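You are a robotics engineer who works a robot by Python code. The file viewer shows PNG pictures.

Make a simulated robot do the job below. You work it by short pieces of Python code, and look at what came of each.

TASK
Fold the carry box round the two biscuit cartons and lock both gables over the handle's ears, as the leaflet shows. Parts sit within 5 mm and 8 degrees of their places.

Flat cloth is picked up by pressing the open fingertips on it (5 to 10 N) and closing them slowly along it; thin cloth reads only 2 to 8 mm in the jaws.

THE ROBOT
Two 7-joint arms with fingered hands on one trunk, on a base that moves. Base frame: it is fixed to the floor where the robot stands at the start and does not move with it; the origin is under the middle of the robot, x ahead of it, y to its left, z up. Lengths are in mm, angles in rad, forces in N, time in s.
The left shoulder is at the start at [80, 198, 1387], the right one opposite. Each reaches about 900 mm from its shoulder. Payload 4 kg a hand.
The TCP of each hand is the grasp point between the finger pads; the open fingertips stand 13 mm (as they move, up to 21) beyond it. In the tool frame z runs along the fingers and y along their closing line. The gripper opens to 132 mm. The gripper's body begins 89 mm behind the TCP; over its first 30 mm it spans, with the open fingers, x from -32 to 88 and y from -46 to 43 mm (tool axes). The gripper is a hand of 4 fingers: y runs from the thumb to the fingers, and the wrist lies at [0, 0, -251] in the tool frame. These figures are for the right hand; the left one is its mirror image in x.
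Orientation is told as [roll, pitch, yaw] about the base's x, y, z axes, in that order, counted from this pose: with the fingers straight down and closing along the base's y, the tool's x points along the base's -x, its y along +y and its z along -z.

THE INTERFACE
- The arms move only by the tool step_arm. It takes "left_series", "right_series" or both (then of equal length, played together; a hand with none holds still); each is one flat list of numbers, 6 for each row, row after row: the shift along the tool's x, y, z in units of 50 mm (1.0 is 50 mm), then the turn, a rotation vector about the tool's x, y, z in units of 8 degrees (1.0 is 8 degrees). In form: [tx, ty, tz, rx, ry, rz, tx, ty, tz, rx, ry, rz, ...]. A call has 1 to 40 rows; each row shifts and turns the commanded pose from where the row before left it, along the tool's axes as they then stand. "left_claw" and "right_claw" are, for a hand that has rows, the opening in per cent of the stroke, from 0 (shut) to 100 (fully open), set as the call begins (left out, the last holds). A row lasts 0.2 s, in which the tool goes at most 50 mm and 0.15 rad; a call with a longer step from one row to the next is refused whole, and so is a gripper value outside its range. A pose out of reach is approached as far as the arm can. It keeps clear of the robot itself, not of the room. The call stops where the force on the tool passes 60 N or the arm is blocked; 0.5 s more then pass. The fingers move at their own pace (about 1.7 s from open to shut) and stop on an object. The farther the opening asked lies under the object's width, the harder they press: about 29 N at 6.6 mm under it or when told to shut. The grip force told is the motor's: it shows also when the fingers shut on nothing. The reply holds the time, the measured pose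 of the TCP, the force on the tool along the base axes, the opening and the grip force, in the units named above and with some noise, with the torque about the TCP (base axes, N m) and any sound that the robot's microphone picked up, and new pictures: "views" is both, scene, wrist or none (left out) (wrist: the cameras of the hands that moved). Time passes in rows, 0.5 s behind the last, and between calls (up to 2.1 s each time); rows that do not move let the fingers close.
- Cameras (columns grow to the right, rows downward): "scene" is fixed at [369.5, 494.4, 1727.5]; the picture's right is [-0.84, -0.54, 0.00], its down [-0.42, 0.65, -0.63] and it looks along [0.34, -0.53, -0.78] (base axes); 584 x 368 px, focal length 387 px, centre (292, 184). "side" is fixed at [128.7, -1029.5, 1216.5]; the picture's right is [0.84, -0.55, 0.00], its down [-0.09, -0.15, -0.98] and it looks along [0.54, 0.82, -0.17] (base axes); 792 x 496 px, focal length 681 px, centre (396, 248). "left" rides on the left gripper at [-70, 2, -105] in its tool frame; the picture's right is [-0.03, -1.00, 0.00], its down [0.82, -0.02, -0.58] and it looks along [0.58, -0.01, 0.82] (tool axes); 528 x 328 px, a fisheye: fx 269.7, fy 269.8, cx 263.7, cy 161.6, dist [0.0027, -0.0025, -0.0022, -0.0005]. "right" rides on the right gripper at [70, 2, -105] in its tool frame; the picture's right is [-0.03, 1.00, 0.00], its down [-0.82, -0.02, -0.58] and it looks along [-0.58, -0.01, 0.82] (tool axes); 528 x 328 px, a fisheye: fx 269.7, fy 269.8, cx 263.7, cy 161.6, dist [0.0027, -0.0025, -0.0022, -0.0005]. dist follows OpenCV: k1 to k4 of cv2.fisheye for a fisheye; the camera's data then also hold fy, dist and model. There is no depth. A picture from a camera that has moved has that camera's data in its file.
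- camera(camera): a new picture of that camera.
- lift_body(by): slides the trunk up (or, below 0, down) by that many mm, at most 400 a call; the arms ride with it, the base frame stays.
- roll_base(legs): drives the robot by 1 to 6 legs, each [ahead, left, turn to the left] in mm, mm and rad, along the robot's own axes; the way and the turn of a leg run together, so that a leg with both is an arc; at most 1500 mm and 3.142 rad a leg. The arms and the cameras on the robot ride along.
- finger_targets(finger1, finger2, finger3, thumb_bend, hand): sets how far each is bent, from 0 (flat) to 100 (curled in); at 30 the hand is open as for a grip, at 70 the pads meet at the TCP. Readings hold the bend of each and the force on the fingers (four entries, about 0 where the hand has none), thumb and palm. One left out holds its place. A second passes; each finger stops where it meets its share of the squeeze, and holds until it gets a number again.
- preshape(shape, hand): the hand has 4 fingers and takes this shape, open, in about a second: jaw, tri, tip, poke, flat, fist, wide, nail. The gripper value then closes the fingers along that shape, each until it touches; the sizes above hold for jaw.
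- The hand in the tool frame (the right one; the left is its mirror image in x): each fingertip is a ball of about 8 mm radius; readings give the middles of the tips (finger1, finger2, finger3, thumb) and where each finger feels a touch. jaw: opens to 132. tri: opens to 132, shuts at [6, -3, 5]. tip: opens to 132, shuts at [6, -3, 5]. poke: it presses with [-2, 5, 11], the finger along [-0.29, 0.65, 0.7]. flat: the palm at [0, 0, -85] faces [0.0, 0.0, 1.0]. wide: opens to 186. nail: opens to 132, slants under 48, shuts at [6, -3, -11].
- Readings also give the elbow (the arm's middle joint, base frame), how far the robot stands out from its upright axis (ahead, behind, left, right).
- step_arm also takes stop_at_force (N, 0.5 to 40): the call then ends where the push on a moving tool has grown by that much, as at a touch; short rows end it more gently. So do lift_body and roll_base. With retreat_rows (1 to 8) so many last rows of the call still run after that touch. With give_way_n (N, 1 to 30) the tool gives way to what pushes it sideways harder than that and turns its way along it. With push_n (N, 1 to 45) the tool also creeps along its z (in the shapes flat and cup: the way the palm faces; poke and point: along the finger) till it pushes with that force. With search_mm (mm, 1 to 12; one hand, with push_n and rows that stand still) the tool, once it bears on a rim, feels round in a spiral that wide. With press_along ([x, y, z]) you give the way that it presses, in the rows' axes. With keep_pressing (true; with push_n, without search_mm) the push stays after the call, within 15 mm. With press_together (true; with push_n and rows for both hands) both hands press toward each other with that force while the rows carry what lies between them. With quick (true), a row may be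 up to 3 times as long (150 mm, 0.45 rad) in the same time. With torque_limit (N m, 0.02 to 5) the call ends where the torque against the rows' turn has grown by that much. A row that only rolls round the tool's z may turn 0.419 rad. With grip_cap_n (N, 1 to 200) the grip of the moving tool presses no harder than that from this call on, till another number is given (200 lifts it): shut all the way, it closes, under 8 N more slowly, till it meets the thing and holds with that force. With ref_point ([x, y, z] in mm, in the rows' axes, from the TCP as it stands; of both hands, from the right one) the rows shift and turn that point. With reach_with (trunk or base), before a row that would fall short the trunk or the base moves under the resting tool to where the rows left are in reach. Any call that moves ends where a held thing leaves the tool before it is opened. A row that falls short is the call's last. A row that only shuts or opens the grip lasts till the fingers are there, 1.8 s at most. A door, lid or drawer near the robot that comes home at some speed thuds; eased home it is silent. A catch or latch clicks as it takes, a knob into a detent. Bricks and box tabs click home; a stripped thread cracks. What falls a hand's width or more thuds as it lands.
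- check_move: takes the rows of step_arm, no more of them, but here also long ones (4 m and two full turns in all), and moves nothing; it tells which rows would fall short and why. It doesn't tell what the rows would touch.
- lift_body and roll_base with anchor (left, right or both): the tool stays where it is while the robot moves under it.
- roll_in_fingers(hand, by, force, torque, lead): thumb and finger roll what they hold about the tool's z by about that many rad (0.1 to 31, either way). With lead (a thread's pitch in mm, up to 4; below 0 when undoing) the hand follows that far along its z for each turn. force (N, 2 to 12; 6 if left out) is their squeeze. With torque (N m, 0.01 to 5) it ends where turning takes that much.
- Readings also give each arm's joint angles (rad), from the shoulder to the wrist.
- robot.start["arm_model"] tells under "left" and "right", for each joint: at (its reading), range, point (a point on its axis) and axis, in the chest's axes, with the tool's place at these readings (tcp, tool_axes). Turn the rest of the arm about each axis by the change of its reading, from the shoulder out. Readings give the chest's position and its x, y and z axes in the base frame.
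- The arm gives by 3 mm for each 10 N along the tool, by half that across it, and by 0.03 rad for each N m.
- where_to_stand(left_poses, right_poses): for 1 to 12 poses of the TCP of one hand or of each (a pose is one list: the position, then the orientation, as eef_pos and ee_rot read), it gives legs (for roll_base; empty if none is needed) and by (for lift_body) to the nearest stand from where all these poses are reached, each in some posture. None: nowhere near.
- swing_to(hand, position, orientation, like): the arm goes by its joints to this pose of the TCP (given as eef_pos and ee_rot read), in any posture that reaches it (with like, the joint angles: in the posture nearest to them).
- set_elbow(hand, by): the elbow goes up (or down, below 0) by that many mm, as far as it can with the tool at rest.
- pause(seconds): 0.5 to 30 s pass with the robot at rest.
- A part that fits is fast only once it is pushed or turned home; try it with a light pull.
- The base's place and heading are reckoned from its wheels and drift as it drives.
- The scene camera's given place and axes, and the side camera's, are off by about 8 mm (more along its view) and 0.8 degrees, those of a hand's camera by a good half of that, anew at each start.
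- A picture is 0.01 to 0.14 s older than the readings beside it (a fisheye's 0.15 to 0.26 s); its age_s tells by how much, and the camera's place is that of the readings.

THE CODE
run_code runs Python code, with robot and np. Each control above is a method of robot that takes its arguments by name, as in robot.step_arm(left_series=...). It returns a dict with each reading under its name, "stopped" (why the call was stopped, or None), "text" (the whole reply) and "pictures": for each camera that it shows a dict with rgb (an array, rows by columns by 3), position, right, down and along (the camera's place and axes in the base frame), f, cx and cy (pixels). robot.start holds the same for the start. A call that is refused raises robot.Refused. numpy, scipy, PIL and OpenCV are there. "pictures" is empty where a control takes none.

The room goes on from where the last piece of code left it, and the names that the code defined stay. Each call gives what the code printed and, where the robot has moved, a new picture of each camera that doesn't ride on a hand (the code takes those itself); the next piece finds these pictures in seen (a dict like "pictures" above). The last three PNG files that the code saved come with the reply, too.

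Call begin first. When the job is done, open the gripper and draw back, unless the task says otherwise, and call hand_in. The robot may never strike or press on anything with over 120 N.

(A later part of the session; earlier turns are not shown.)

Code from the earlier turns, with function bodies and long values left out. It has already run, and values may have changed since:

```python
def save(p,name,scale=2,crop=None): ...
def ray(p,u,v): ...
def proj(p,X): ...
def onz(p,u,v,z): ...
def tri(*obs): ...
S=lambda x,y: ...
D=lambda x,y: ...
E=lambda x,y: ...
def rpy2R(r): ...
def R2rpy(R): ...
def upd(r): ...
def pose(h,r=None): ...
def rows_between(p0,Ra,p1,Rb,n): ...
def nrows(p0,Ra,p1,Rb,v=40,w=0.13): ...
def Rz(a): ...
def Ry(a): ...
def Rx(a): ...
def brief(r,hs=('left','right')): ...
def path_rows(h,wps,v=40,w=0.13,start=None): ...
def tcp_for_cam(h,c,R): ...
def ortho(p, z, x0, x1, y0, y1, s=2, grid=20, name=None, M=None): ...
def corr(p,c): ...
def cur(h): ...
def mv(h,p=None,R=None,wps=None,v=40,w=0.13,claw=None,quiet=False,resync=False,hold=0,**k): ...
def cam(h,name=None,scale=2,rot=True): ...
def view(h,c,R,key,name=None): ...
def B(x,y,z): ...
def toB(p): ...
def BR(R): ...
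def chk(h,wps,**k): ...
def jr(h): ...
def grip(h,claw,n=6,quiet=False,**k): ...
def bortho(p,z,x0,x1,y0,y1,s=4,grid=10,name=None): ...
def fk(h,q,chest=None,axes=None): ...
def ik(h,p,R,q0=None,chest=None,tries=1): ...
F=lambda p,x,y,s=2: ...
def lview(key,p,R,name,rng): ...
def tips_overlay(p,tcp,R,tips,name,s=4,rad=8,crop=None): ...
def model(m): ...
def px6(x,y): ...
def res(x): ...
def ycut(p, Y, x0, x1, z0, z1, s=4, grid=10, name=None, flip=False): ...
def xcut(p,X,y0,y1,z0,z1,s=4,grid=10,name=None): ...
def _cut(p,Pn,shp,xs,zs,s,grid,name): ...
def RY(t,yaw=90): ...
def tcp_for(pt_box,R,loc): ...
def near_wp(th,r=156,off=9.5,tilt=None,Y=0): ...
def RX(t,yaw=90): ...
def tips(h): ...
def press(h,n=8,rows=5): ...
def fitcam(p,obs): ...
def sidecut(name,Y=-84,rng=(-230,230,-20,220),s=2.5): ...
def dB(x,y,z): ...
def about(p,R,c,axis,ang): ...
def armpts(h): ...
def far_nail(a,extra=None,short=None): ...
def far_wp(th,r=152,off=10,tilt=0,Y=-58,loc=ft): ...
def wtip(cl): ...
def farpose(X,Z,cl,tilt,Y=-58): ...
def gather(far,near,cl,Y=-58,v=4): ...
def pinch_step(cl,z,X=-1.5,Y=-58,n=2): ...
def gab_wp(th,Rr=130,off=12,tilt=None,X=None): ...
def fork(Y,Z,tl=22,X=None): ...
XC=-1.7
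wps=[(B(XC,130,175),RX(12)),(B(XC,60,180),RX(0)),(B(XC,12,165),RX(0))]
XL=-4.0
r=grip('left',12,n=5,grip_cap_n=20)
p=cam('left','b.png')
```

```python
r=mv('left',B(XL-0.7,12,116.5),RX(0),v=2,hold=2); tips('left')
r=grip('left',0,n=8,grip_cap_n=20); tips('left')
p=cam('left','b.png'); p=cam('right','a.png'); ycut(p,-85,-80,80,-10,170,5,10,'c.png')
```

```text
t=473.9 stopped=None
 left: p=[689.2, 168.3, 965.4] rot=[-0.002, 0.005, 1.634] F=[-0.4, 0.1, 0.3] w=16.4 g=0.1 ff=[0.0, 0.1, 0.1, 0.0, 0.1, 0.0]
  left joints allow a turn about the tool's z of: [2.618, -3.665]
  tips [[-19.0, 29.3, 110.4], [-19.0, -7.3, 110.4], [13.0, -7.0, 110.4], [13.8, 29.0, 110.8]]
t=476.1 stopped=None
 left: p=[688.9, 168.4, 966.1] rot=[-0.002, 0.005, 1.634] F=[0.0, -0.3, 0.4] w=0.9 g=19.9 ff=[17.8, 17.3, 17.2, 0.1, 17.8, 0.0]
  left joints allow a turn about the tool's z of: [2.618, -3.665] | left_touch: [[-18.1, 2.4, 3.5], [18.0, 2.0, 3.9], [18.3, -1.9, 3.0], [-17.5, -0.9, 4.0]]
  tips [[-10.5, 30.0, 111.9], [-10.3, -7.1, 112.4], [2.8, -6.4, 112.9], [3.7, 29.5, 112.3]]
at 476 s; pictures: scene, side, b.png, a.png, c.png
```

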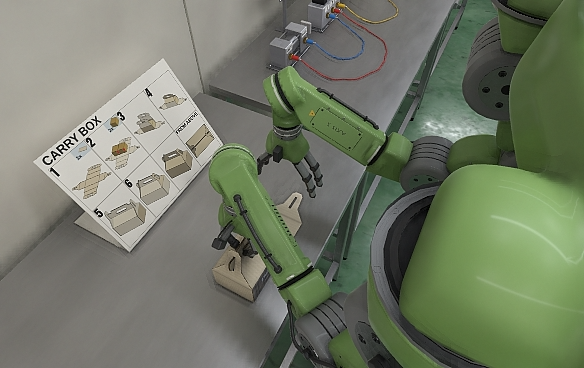

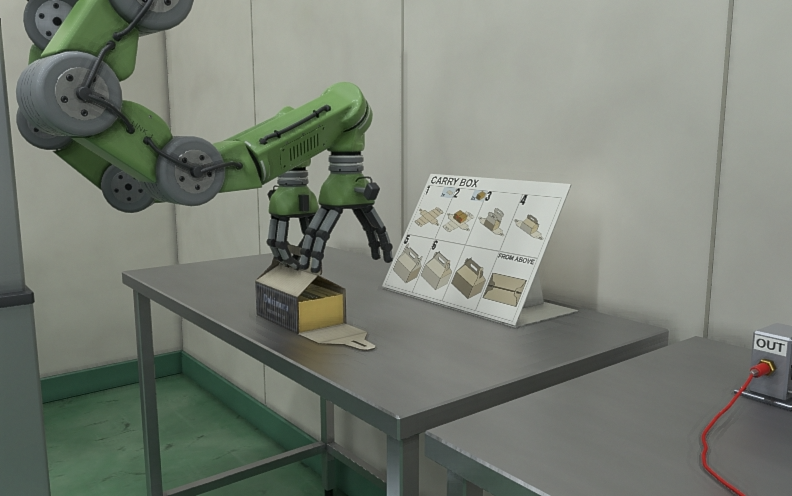

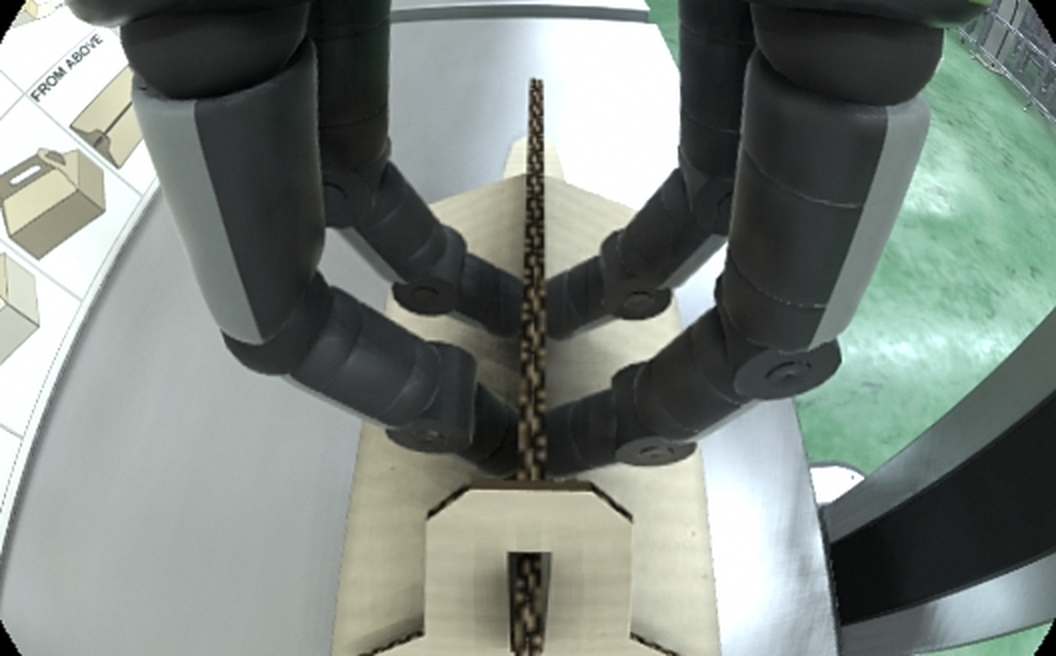

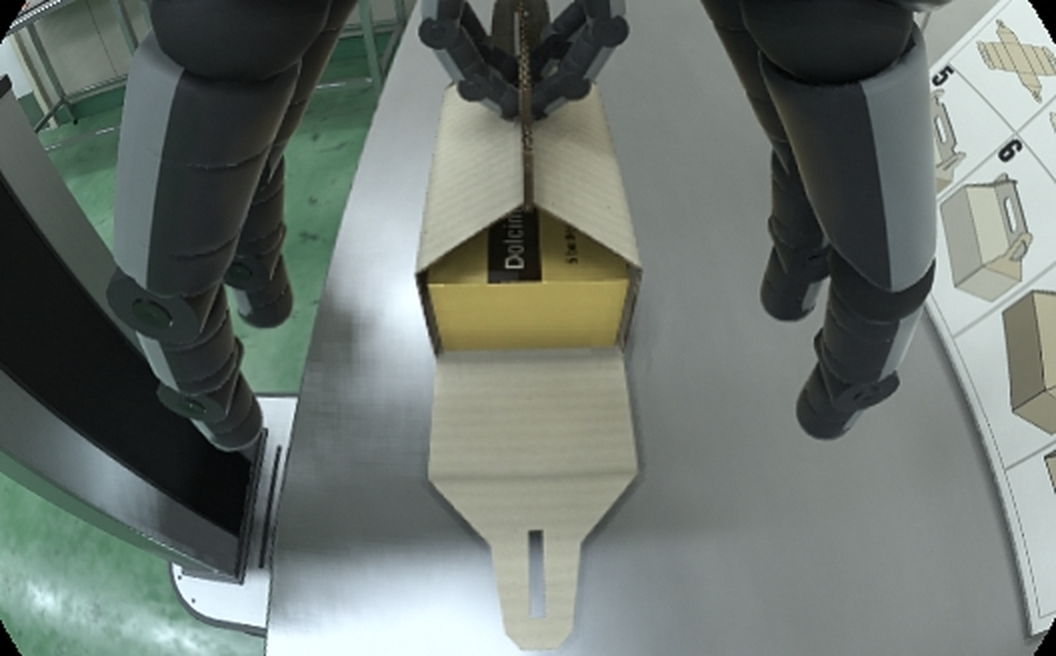

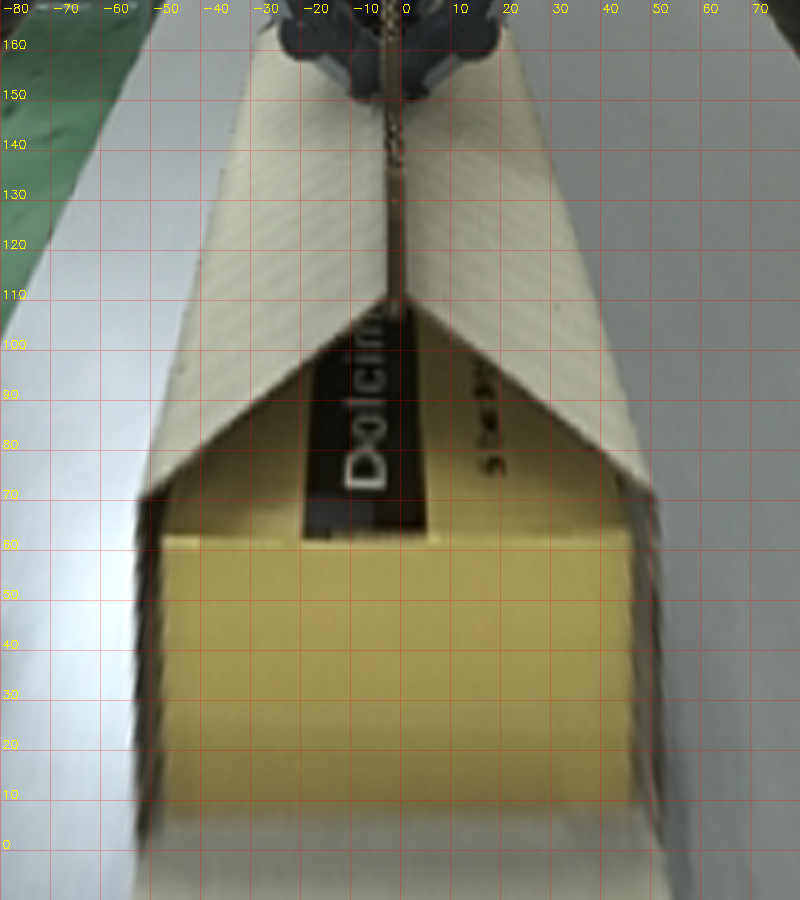

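```python
home_l=cur('left'); print(home_l[0], pose('left')[0])
innerR=(-18,0,5); XR=-1.0; YH=-87.0
def forkR(Y,Z,tl=22,X=None): return tcp_for((XR if X is None else X,Y,Z),RX(-tl),innerR),RX(-tl)
def gabR(th,Rr=130,off=12,tilt=None,X=None):
    t=np.radians(th); Y=YH-1-Rr*np.cos(t)-off*np.sin(t); Z=1+Rr*np.sin(t)-off*np.cos(t)
    tl=min(max(th-15,0)/75*22,22) if tilt is None else tilt
    return forkR(Y,Z,tl,X)
w0=[forkR(-218,100,0),forkR(-218,14,0)]
arc=[gabR(t,129,14-4*t/90) for t in range(15,91,15)]+[forkR(-76,123)]
for p_,R_ in w0+arc: print(toB(p_).round(1), toB(p_+R_@np.array(innerR)).round(1))
print(chk('right',w0+arc))
```

```text
[687.1 168.8 966.5] [688.9 168.4 966.1]
[  -1. -236.  105.] [  -1. -218.  100.]
[  -1. -236.   19.] [  -1. -218.   14.]
[  -1.  -234.1   26.5] [  -1.  -216.1   21.5]
[  -1.  -224.4   58.1] [  -1.  -206.1   54.5]
[  -1.  -206.3   85.9] [  -1.  -187.7   83.7]
[  -1.  -181.   107.8] [  -1.  -162.3  107.1]
[  -1.  -150.4  122.2] [  -1.  -131.7  122.8]
[  -1.  -116.6  127.9] [ -1. -98. 130.]
[ -1.  -94.6 120.9] [ -1. -76. 123.]
every row is in reach
right fingertips at the last pose, as now bent (base frame): [[623.0, 43.0, 959.0], [621.0, 76.0, 972.0], [769.0, 85.0, 972.0], [771.0, 51.0, 959.0]]
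every row is in reach
right fingertips at the last pose, as now bent (base frame): [[623.0, 43.0, 959.0], [621.0, 76.0, 972.0], [769.0, 85.0, 972.0], [771.0, 51.0, 959.0]]
at 476 s; pictures: scene, side
```

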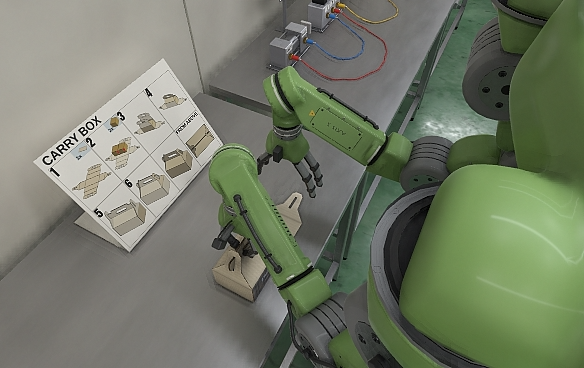

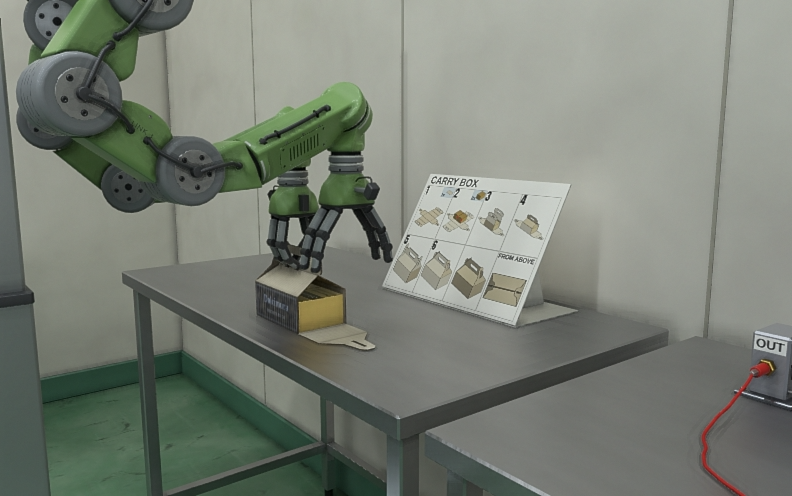

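```python
r=mv('right',*forkR(-218,90,0),v=12,claw=60,stop_at_force=5)
r=mv('right',*forkR(-218,16,0),v=6,stop_at_force=4,hold=2); tips('right'); jr('right')
brief(r,('left',))
p=cam('right','a.png')
if not r['stopped']:
    r=mv('left',home_l[0]+[0,0,45],home_l[1],v=5,hold=3); brief(r,('right',))
    p=cam('right','b.png'); p=cam('side'); xcut(p,-1.5,-280,130,-20,220,2.5,20,'c.png')
```

```text
t=480.4 stopped=None
 right: p=[703.7, -79.9, 945.1] rot=[0.002, 0.005, 1.634] F=[-0.1, -0.4, -0.4] w=79.3 g=0.0 ff=[0.1, 0.0, 0.0, 0.1, 0.0, 0.0]
  right joints allow a turn about the tool's z of: [4.363, -2.094] | left_touch: [[-17.7, 2.6, 3.8], [17.9, 1.1, 3.8], [18.7, -2.3, 3.9], [-18.2, -1.8, 3.2]]
t=483.9 stopped=None
 right: p=[705.4, -79.4, 871.5] rot=[0.002, 0.005, 1.634] F=[0.0, -0.1, -0.5] w=79.3 g=0.1 ff=[0.0, 0.0, 0.1, 0.0, 0.0, 0.0]
  right joints allow a turn about the tool's z of: [3.84, -2.269] | left_touch: [[-18.1, 3.5, 3.3], [17.7, 2.0, 4.4], [18.4, -2.0, 4.1], [-17.7, -0.9, 4.2]]
  tips [[-48.5, -255.1, 17.1], [-48.5, -219.4, 15.8], [45.9, -218.9, 15.0], [46.9, -254.4, 16.4]]
   q [0.103, -0.449, 0.904, 1.258, 2.407, 2.122, -0.824] elbow [397.8, -70.7, 1115.9] chest [271.6, 122.0, 1401.2]
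t=483.9 stopped=None
 left: p=[688.7, 168.2, 965.8] rot=[-0.002, 0.002, 1.632] F=[0.7, -0.6, 1.0] w=0.9 g=20.0 ff=[17.7, 17.1, 17.0, 0.0, 17.9, 0.1]
  right joints allow a turn about the tool's z of: [3.84, -2.269] | left_touch: [[-18.1, 3.5, 3.3], [17.7, 2.0, 4.4], [18.4, -2.0, 4.1], [-17.7, -0.9, 4.2]]
t=486.4 stopped=None
 left: p=[690.5, 169.1, 1010.1] rot=[-0.002, 0.004, 1.634] F=[0.3, -0.1, -2.0] w=0.9 g=20.5 ff=[17.9, 17.1, 17.0, 0.0, 18.0, 0.0]
  left joints allow a turn about the tool's z of: [2.618, -3.665] | left_touch: [[-18.2, 2.8, 4.1], [18.1, 2.0, 4.6], [17.8, -1.8, 4.0], [-18.3, -1.1, 4.0]]
t=486.4 stopped=None
 right: p=[705.5, -79.4, 871.5] rot=[0.002, 0.005, 1.634] F=[1.2, -0.3, -0.5] w=79.3 g=0.1 ff=[0.0, 0.1, 0.0, 0.0, 0.0, 0.0]
  left joints allow a turn about the tool's z of: [2.618, -3.665] | left_touch: [[-18.2, 2.8, 4.1], [18.1, 2.0, 4.6], [17.8, -1.8, 4.0], [-18.3, -1.1, 4.0]]
at 486 s; pictures: scene, side, a.png, b.png, c.png
```

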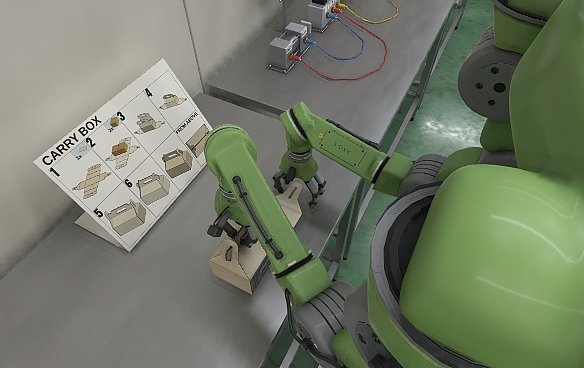

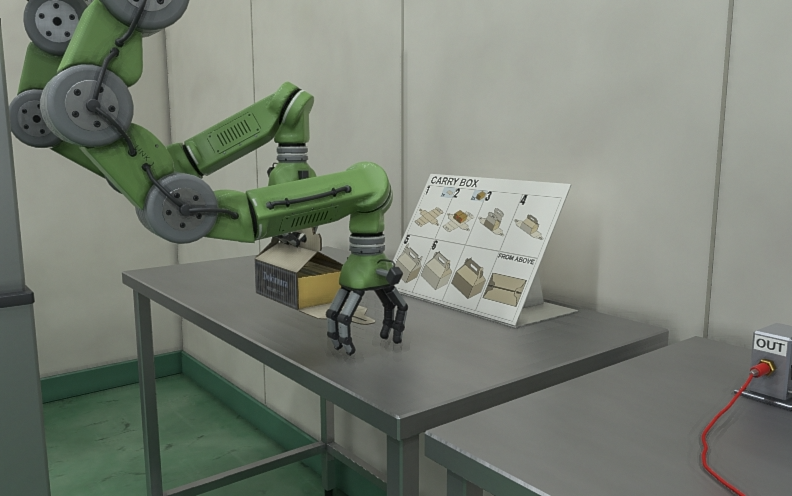

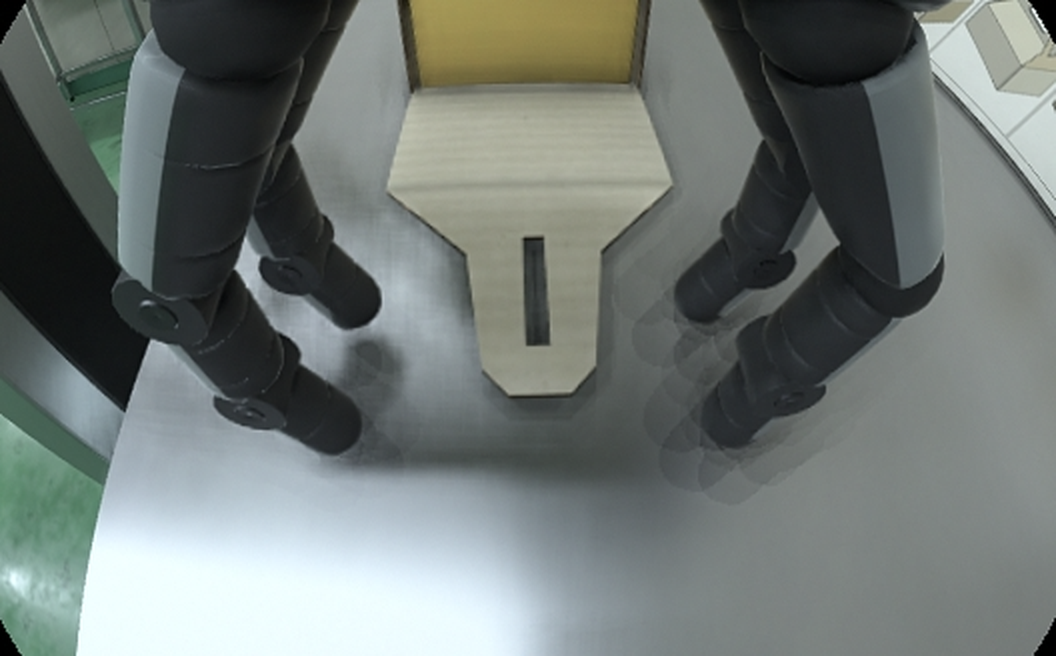

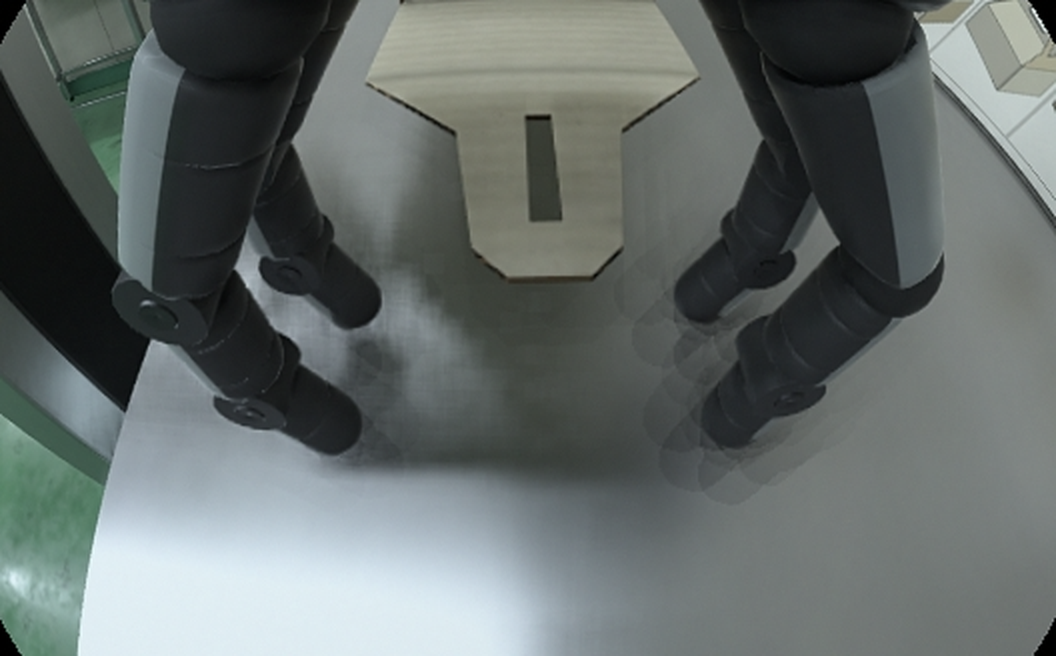

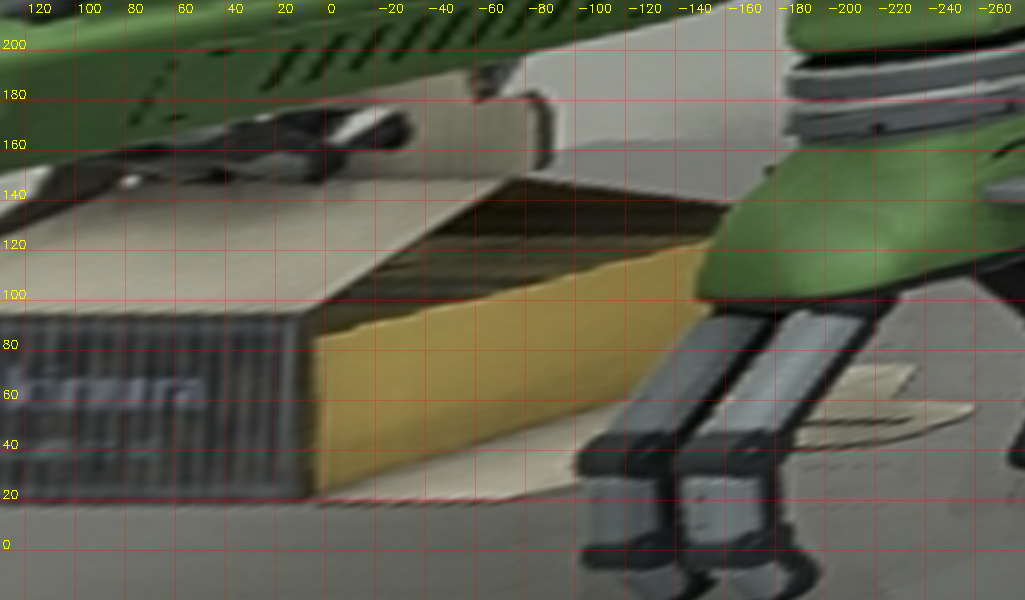

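```python
r=grip('right',8,n=7); tips('right')
p=cam('right','a.png')
r=mv('left',home_l[0],home_l[1],v=4,hold=3,stop_at_force=6); brief(r,('right',))
p=cam('right','b.png'); p=cam('left','c.png')
```

```text
t=489.2 stopped=None
 right: p=[705.4, -79.4, 871.5] rot=[0.002, 0.005, 1.634] F=[0.3, -0.5, 0.0] w=11.7 g=0.1 ff=[0.1, 0.0, 0.0, 0.1, 0.0, 0.0]
  right joints allow a turn about the tool's z of: [3.84, -2.269] | left_touch: [[-18.6, 3.1, 4.4], [18.2, 1.5, 4.4], [18.0, -1.9, 3.8], [-18.7, -1.0, 4.2]]
  tips [[-14.4, -254.5, 16.8], [-14.4, -219.2, 16.9], [12.0, -218.5, 16.5], [12.5, -254.6, 16.6]]
t=492.4 stopped=None
 left: p=[689.0, 170.0, 965.4] rot=[-0.004, 0.005, 1.635] F=[-0.1, 0.4, -2.1] w=1.0 g=20.3 ff=[17.4, 17.7, 16.8, 0.0, 18.3, 0.0]
  left joints allow a turn about the tool's z of: [2.618, -3.665] | left_touch: [[-17.0, 2.7, 3.9], [17.8, 1.8, 3.7], [18.7, -1.8, 4.7], [-18.9, -1.1, 4.8]]
t=492.4 stopped=None
 right: p=[705.4, -79.5, 871.5] rot=[0.002, 0.005, 1.634] F=[-0.2, -0.2, -0.2] w=11.7 g=0.0 ff=[0.0, 0.0, 0.3, 0.0, 0.1, 0.0]
  left joints allow a turn about the tool's z of: [2.618, -3.665] | left_touch: [[-17.0, 2.7, 3.9], [17.8, 1.8, 3.7], [18.7, -1.8, 4.7], [-18.9, -1.1, 4.8]]
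at 492 s; pictures: scene, side, a.png, b.png, c.png
```

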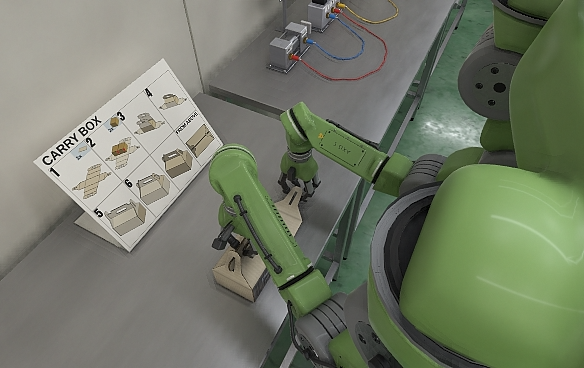

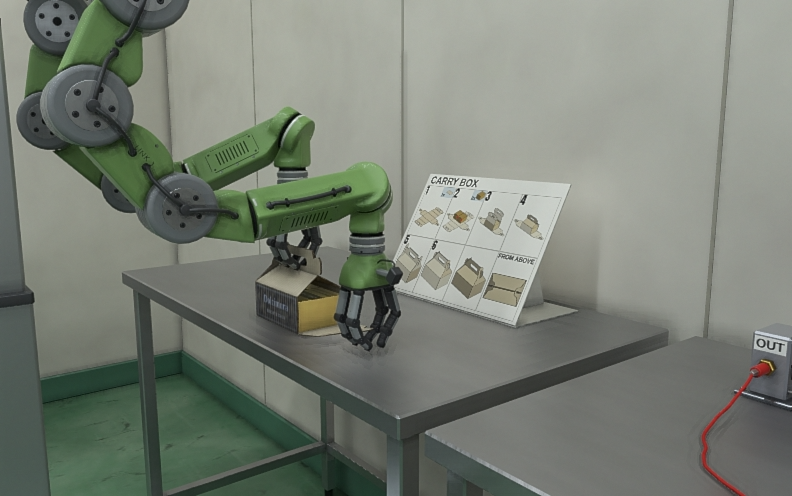

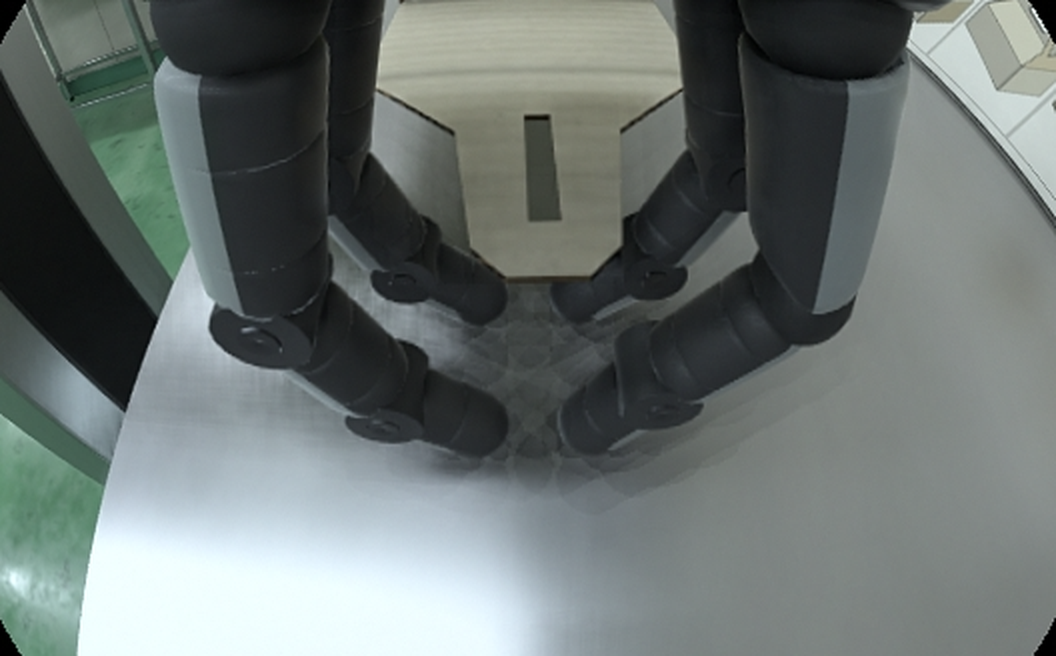

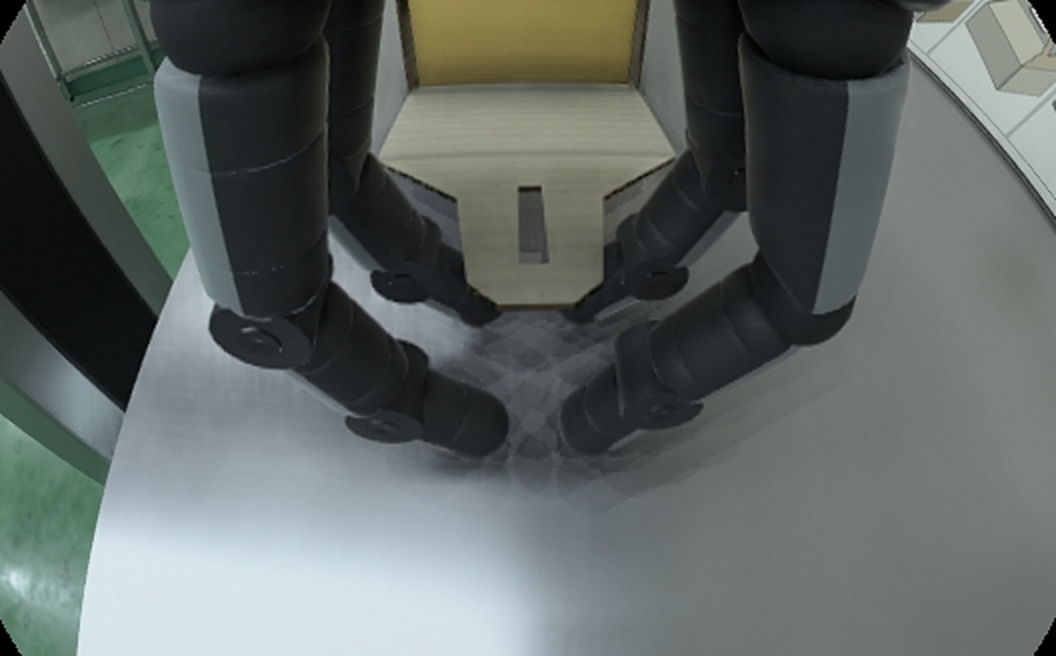

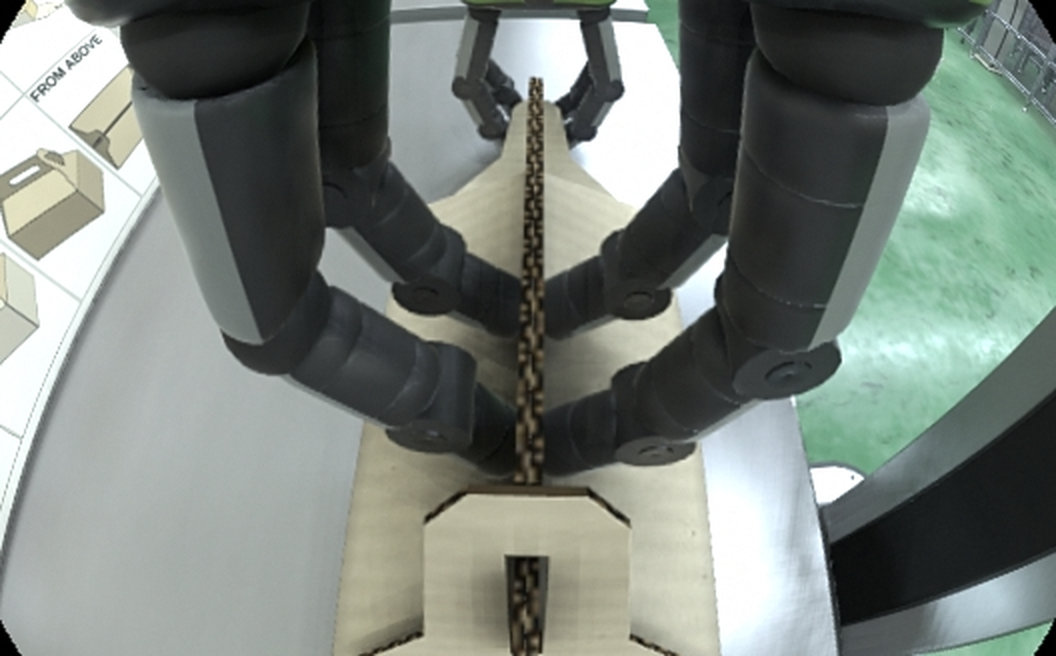

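```python
r=mv('left',home_l[0]+[0,0,-2.5],home_l[1],v=1.5,hold=3,stop_at_force=6)
arc=[gabR(t,129,14-4*t/90) for t in range(15,61,5)]
r=mv('right',wps=arc,v=5,stop_at_force=5,hold=2); tips('right'); brief(r,('left',)); jr('right')
p=cam('right','b.png'); p=cam('left','c.png'); p=cam('side'); xcut(p,-1.5,-280,130,-20,220,2.5,20,'a.png')
```

```text
t=493.6 stopped=None
 left: p=[689.2, 169.3, 965.7] rot=[-0.005, 0.003, 1.635] F=[-0.5, -0.1, 3.6] w=1.2 g=20.4 ff=[18.1, 18.2, 16.9, 0.1, 19.2, 0.0]
  left joints allow a turn about the tool's z of: [2.793, -3.665] | left_touch: [[-18.5, 1.4, 3.9], [18.2, 2.0, 3.6], [18.5, -2.0, 3.5], [-18.3, -1.8, 4.4]]
t=500.0 stopped=None
 right: p=[699.9, -24.3, 957.1] rot=[0.003, -0.226, 1.63] F=[0.6, -0.4, 0.3] w=11.1 g=0.3 ff=[0.0, 0.3, 0.1, 0.0, 0.0, 0.1]
  right joints allow a turn about the tool's z of: [4.189, -2.094] | left_touch: [[-17.4, 2.4, 4.2], [18.0, 1.9, 4.0], [17.9, -1.7, 3.9], [-17.8, -2.0, 4.3]]
  tips [[-16.6, -197.6, 98.5], [-16.5, -163.3, 106.7], [10.2, -162.2, 105.1], [10.3, -197.8, 98.2]]
t=500.0 stopped=None
 left: p=[689.2, 169.2, 965.7] rot=[-0.005, 0.003, 1.635] F=[-0.5, 0.6, 3.2] w=1.2 g=20.1 ff=[18.2, 18.1, 17.2, 0.0, 19.2, 0.1]
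  right joints allow a turn about the tool's z of: [4.189, -2.094] | left_touch: [[-17.4, 2.4, 4.2], [18.0, 1.9, 4.0], [17.9, -1.7, 3.9], [-17.8, -2.0, 4.3]]
   q [0.11, -0.52, 1.126, 1.299, 2.416, 2.475, -0.984] elbow [404.4, -67.5, 1138.2] chest [271.0, 121.9, 1401.2]
at 500 s; pictures: scene, side, b.png, c.png, a.png
```

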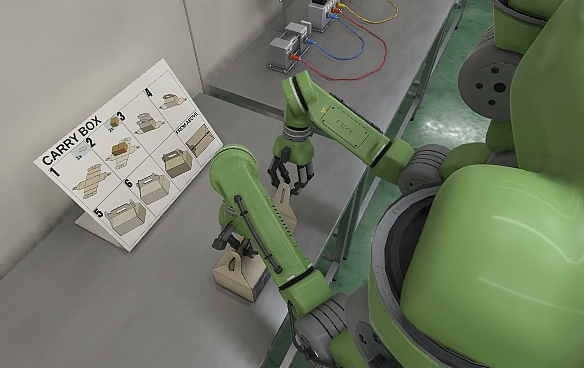

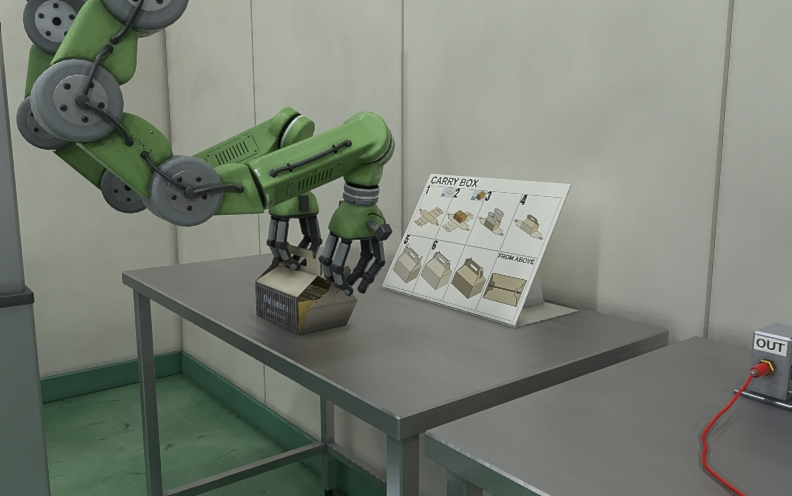

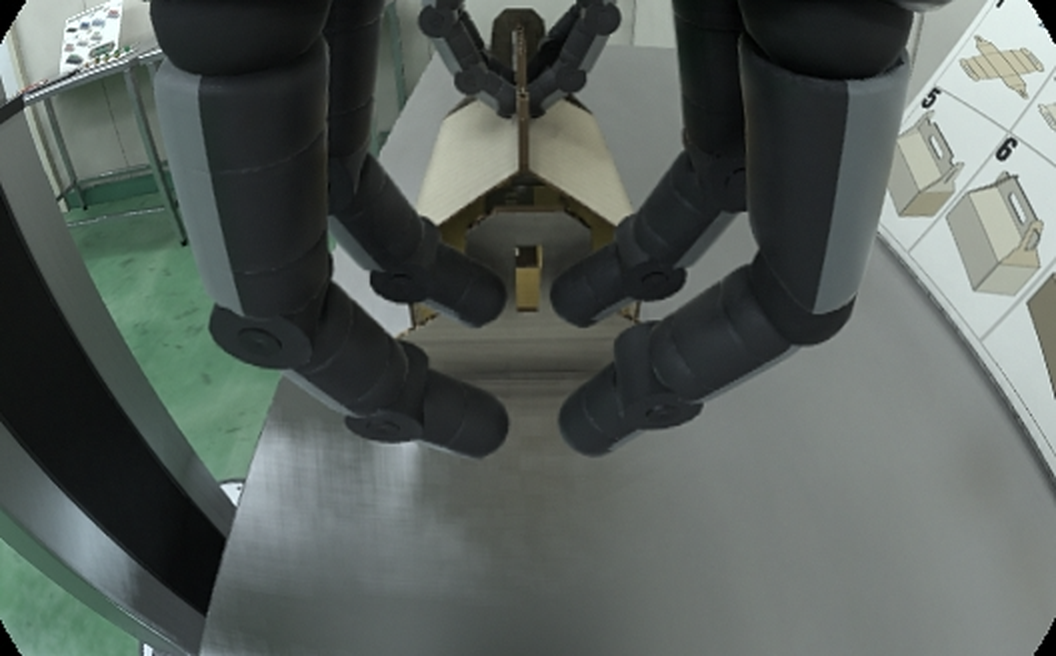

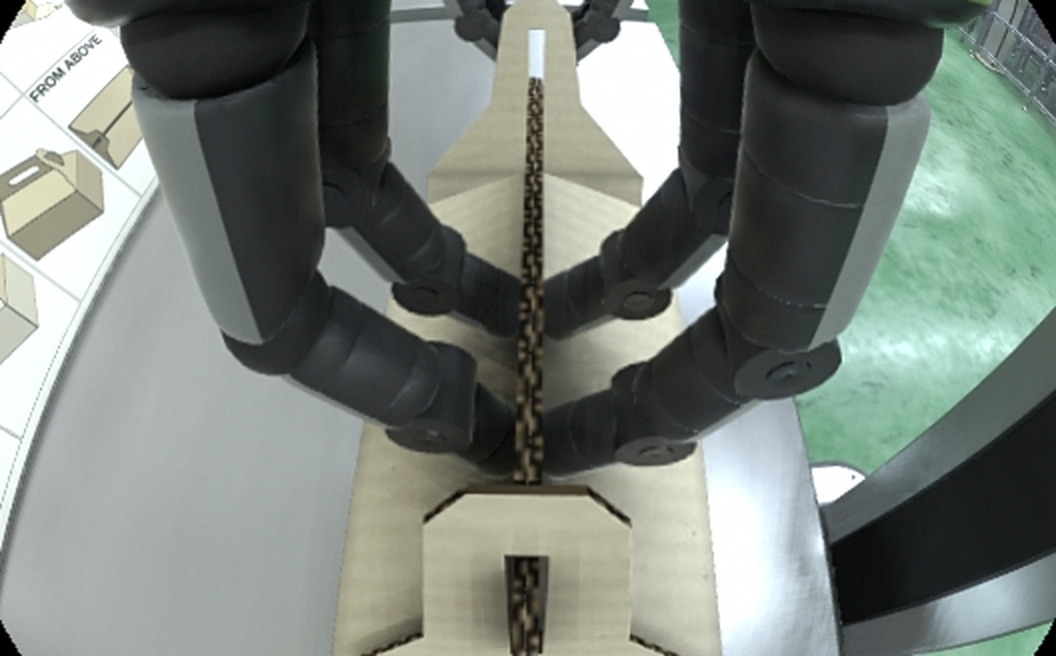

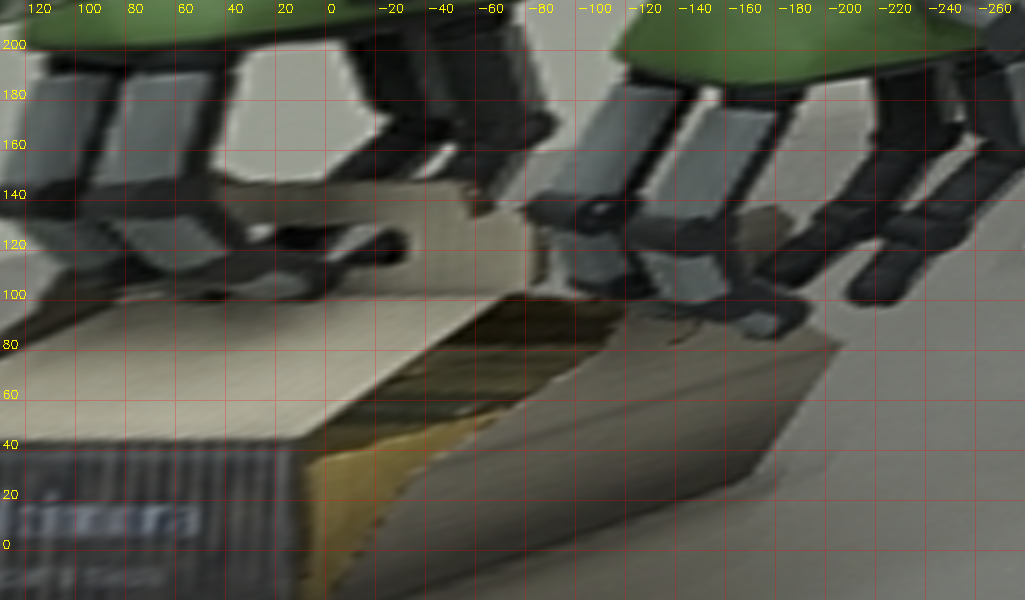

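```python
arc=[gabR(t,129,14-4*t/90) for t in range(65,81,5)]
r=mv('right',wps=arc,v=4,stop_at_force=4,hold=2); tips('right'); brief(r,('left',)); jr('right')
p=cam('right','b.png'); p=cam('left','c.png'); p=cam('side'); xcut(p,-1.5,-220,60,-20,220,3.5,20,'a.png')
```

```text
t=503.0 stopped=None
 right: p=[699.2, 17.8, 974.4] rot=[-0.001, -0.325, 1.631] F=[-0.1, -1.0, 0.0] w=11.1 g=0.0 ff=[0.1, 0.2, 0.2, 0.0, 0.0, 0.0]
  right joints allow a turn about the tool's z of: [4.014, -2.269] | left_touch: [[-17.8, 2.0, 4.8], [18.4, 1.7, 3.9], [17.5, -1.7, 3.6], [-17.5, -1.5, 3.6]]
  tips [[-14.8, -154.6, 114.2], [-14.7, -121.3, 125.8], [12.0, -120.0, 124.4], [12.1, -154.7, 114.0]]
t=503.0 stopped=None
 left: p=[689.2, 169.2, 965.7] rot=[-0.005, 0.003, 1.635] F=[0.2, -0.1, 2.6] w=1.2 g=20.2 ff=[18.4, 18.1, 17.2, 0.1, 19.2, 0.1]
  right joints allow a turn about the tool's z of: [4.014, -2.269] | left_touch: [[-17.8, 2.0, 4.8], [18.4, 1.7, 3.9], [17.5, -1.7, 3.6], [-17.5, -1.5, 3.6]]
   q [0.056, -0.513, 1.112, 1.344, 2.498, 2.51, -0.911] elbow [401.6, -68.0, 1134.6] chest [271.0, 122.0, 1401.2]
at 503 s; pictures: scene, side, b.png, c.png, a.png
```

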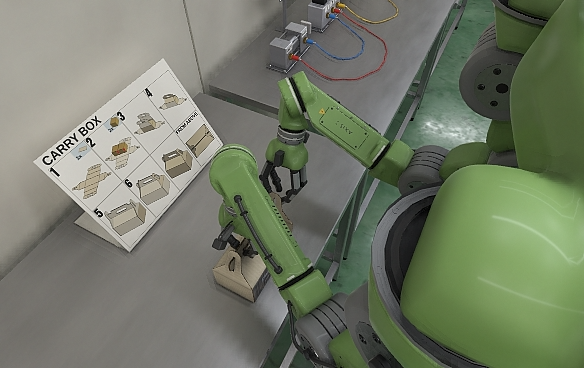

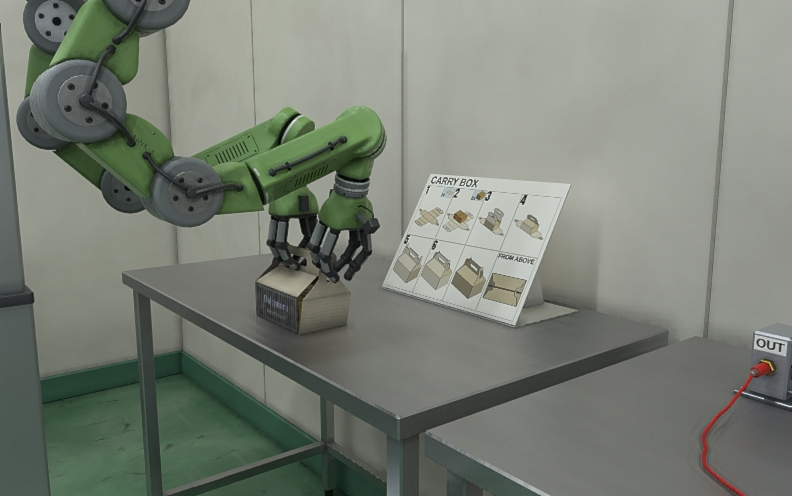

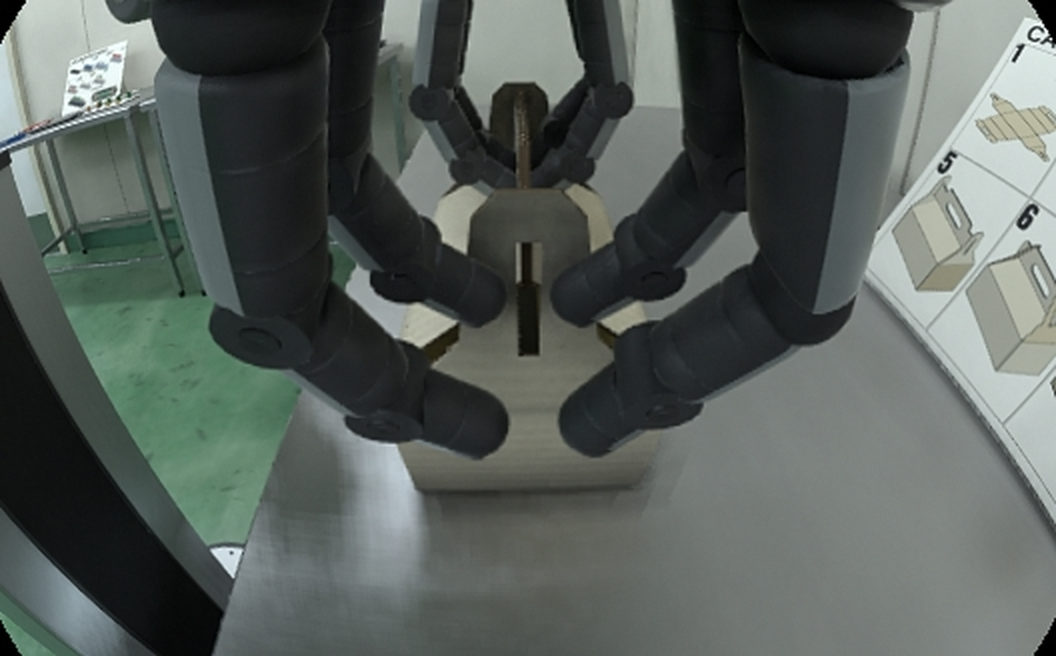

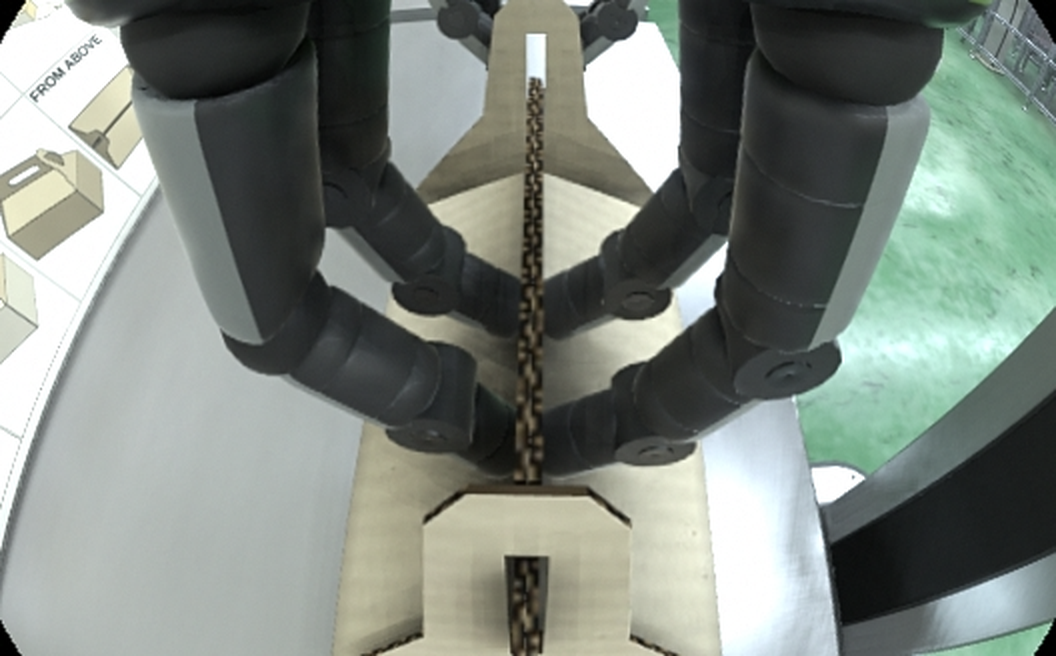

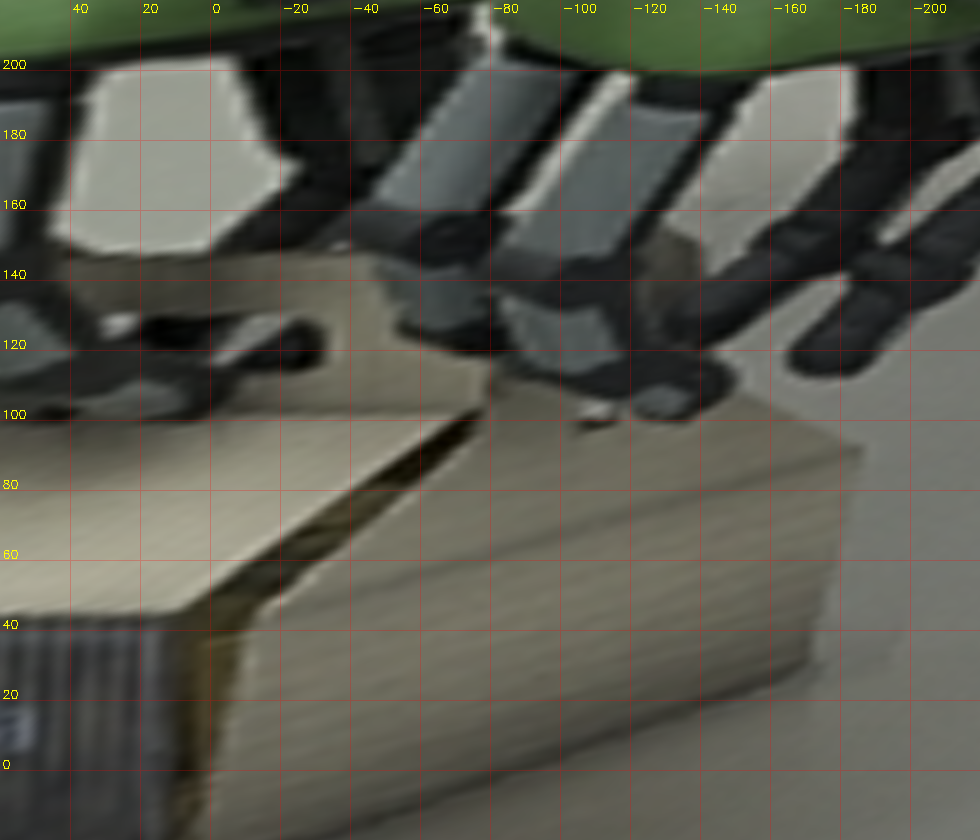

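```python
r=mv('left',home_l[0]+[0,0,-4.5],home_l[1],v=1,hold=3)
r=mv('right',wps=[gabR(85,127,10.5),forkR(-99,125),forkR(-91,124)],v=2.5,stop_at_force=3,hold=2); tips('right'); brief(r,('left',)); jr('right')
p=cam('right','b.png'); p=cam('left','c.png'); p=cam('side'); xcut(p,-1.5,-220,60,-20,220,3.5,20,'a.png')
```

```text
t=504.1 stopped=None
 left: p=[689.3, 169.1, 965.4] rot=[-0.005, 0.005, 1.635] F=[-0.1, 0.3, 6.7] w=1.1 g=20.4 ff=[18.8, 18.6, 17.4, 0.0, 19.6, 0.0]
  left joints allow a turn about the tool's z of: [2.793, -3.665] | left_touch: [[-17.7, 3.3, 3.9], [17.7, 1.7, 3.7], [18.8, -1.3, 4.4], [-17.2, -0.9, 3.9]]
t=507.5 stopped=None
 right: p=[697.0, 47.8, 970.7] rot=[-0.003, -0.384, 1.632] F=[-0.5, -0.2, -0.5] w=11.1 g=0.0 ff=[0.0, 0.2, 0.3, 0.0, 0.0, 0.1]
  right joints allow a turn about the tool's z of: [4.014, -2.269] | left_touch: [[-17.0, 2.9, 4.5], [17.7, 2.2, 4.8], [18.4, -2.2, 4.0], [-18.7, -1.2, 4.0]]
  tips [[-15.1, -123.9, 109.6], [-15.1, -91.3, 123.1], [11.6, -90.0, 121.9], [11.8, -124.0, 109.4]]
t=507.5 stopped=None
 left: p=[689.4, 169.0, 965.4] rot=[-0.005, 0.005, 1.635] F=[-1.0, 1.2, 5.8] w=1.1 g=20.5 ff=[18.9, 18.6, 17.4, 0.0, 19.6, 0.1]
  right joints allow a turn about the tool's z of: [4.014, -2.269] | left_touch: [[-17.0, 2.9, 4.5], [17.7, 2.2, 4.8], [18.4, -2.2, 4.0], [-18.7, -1.2, 4.0]]
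   q [0.01, -0.483, 1.038, 1.382, 2.599, 2.456, -0.806] elbow [402.9, -63.4, 1129.5] chest [269.4, 122.5, 1399.4]
at 508 s; pictures: scene, side, b.png, c.png, a.png
```

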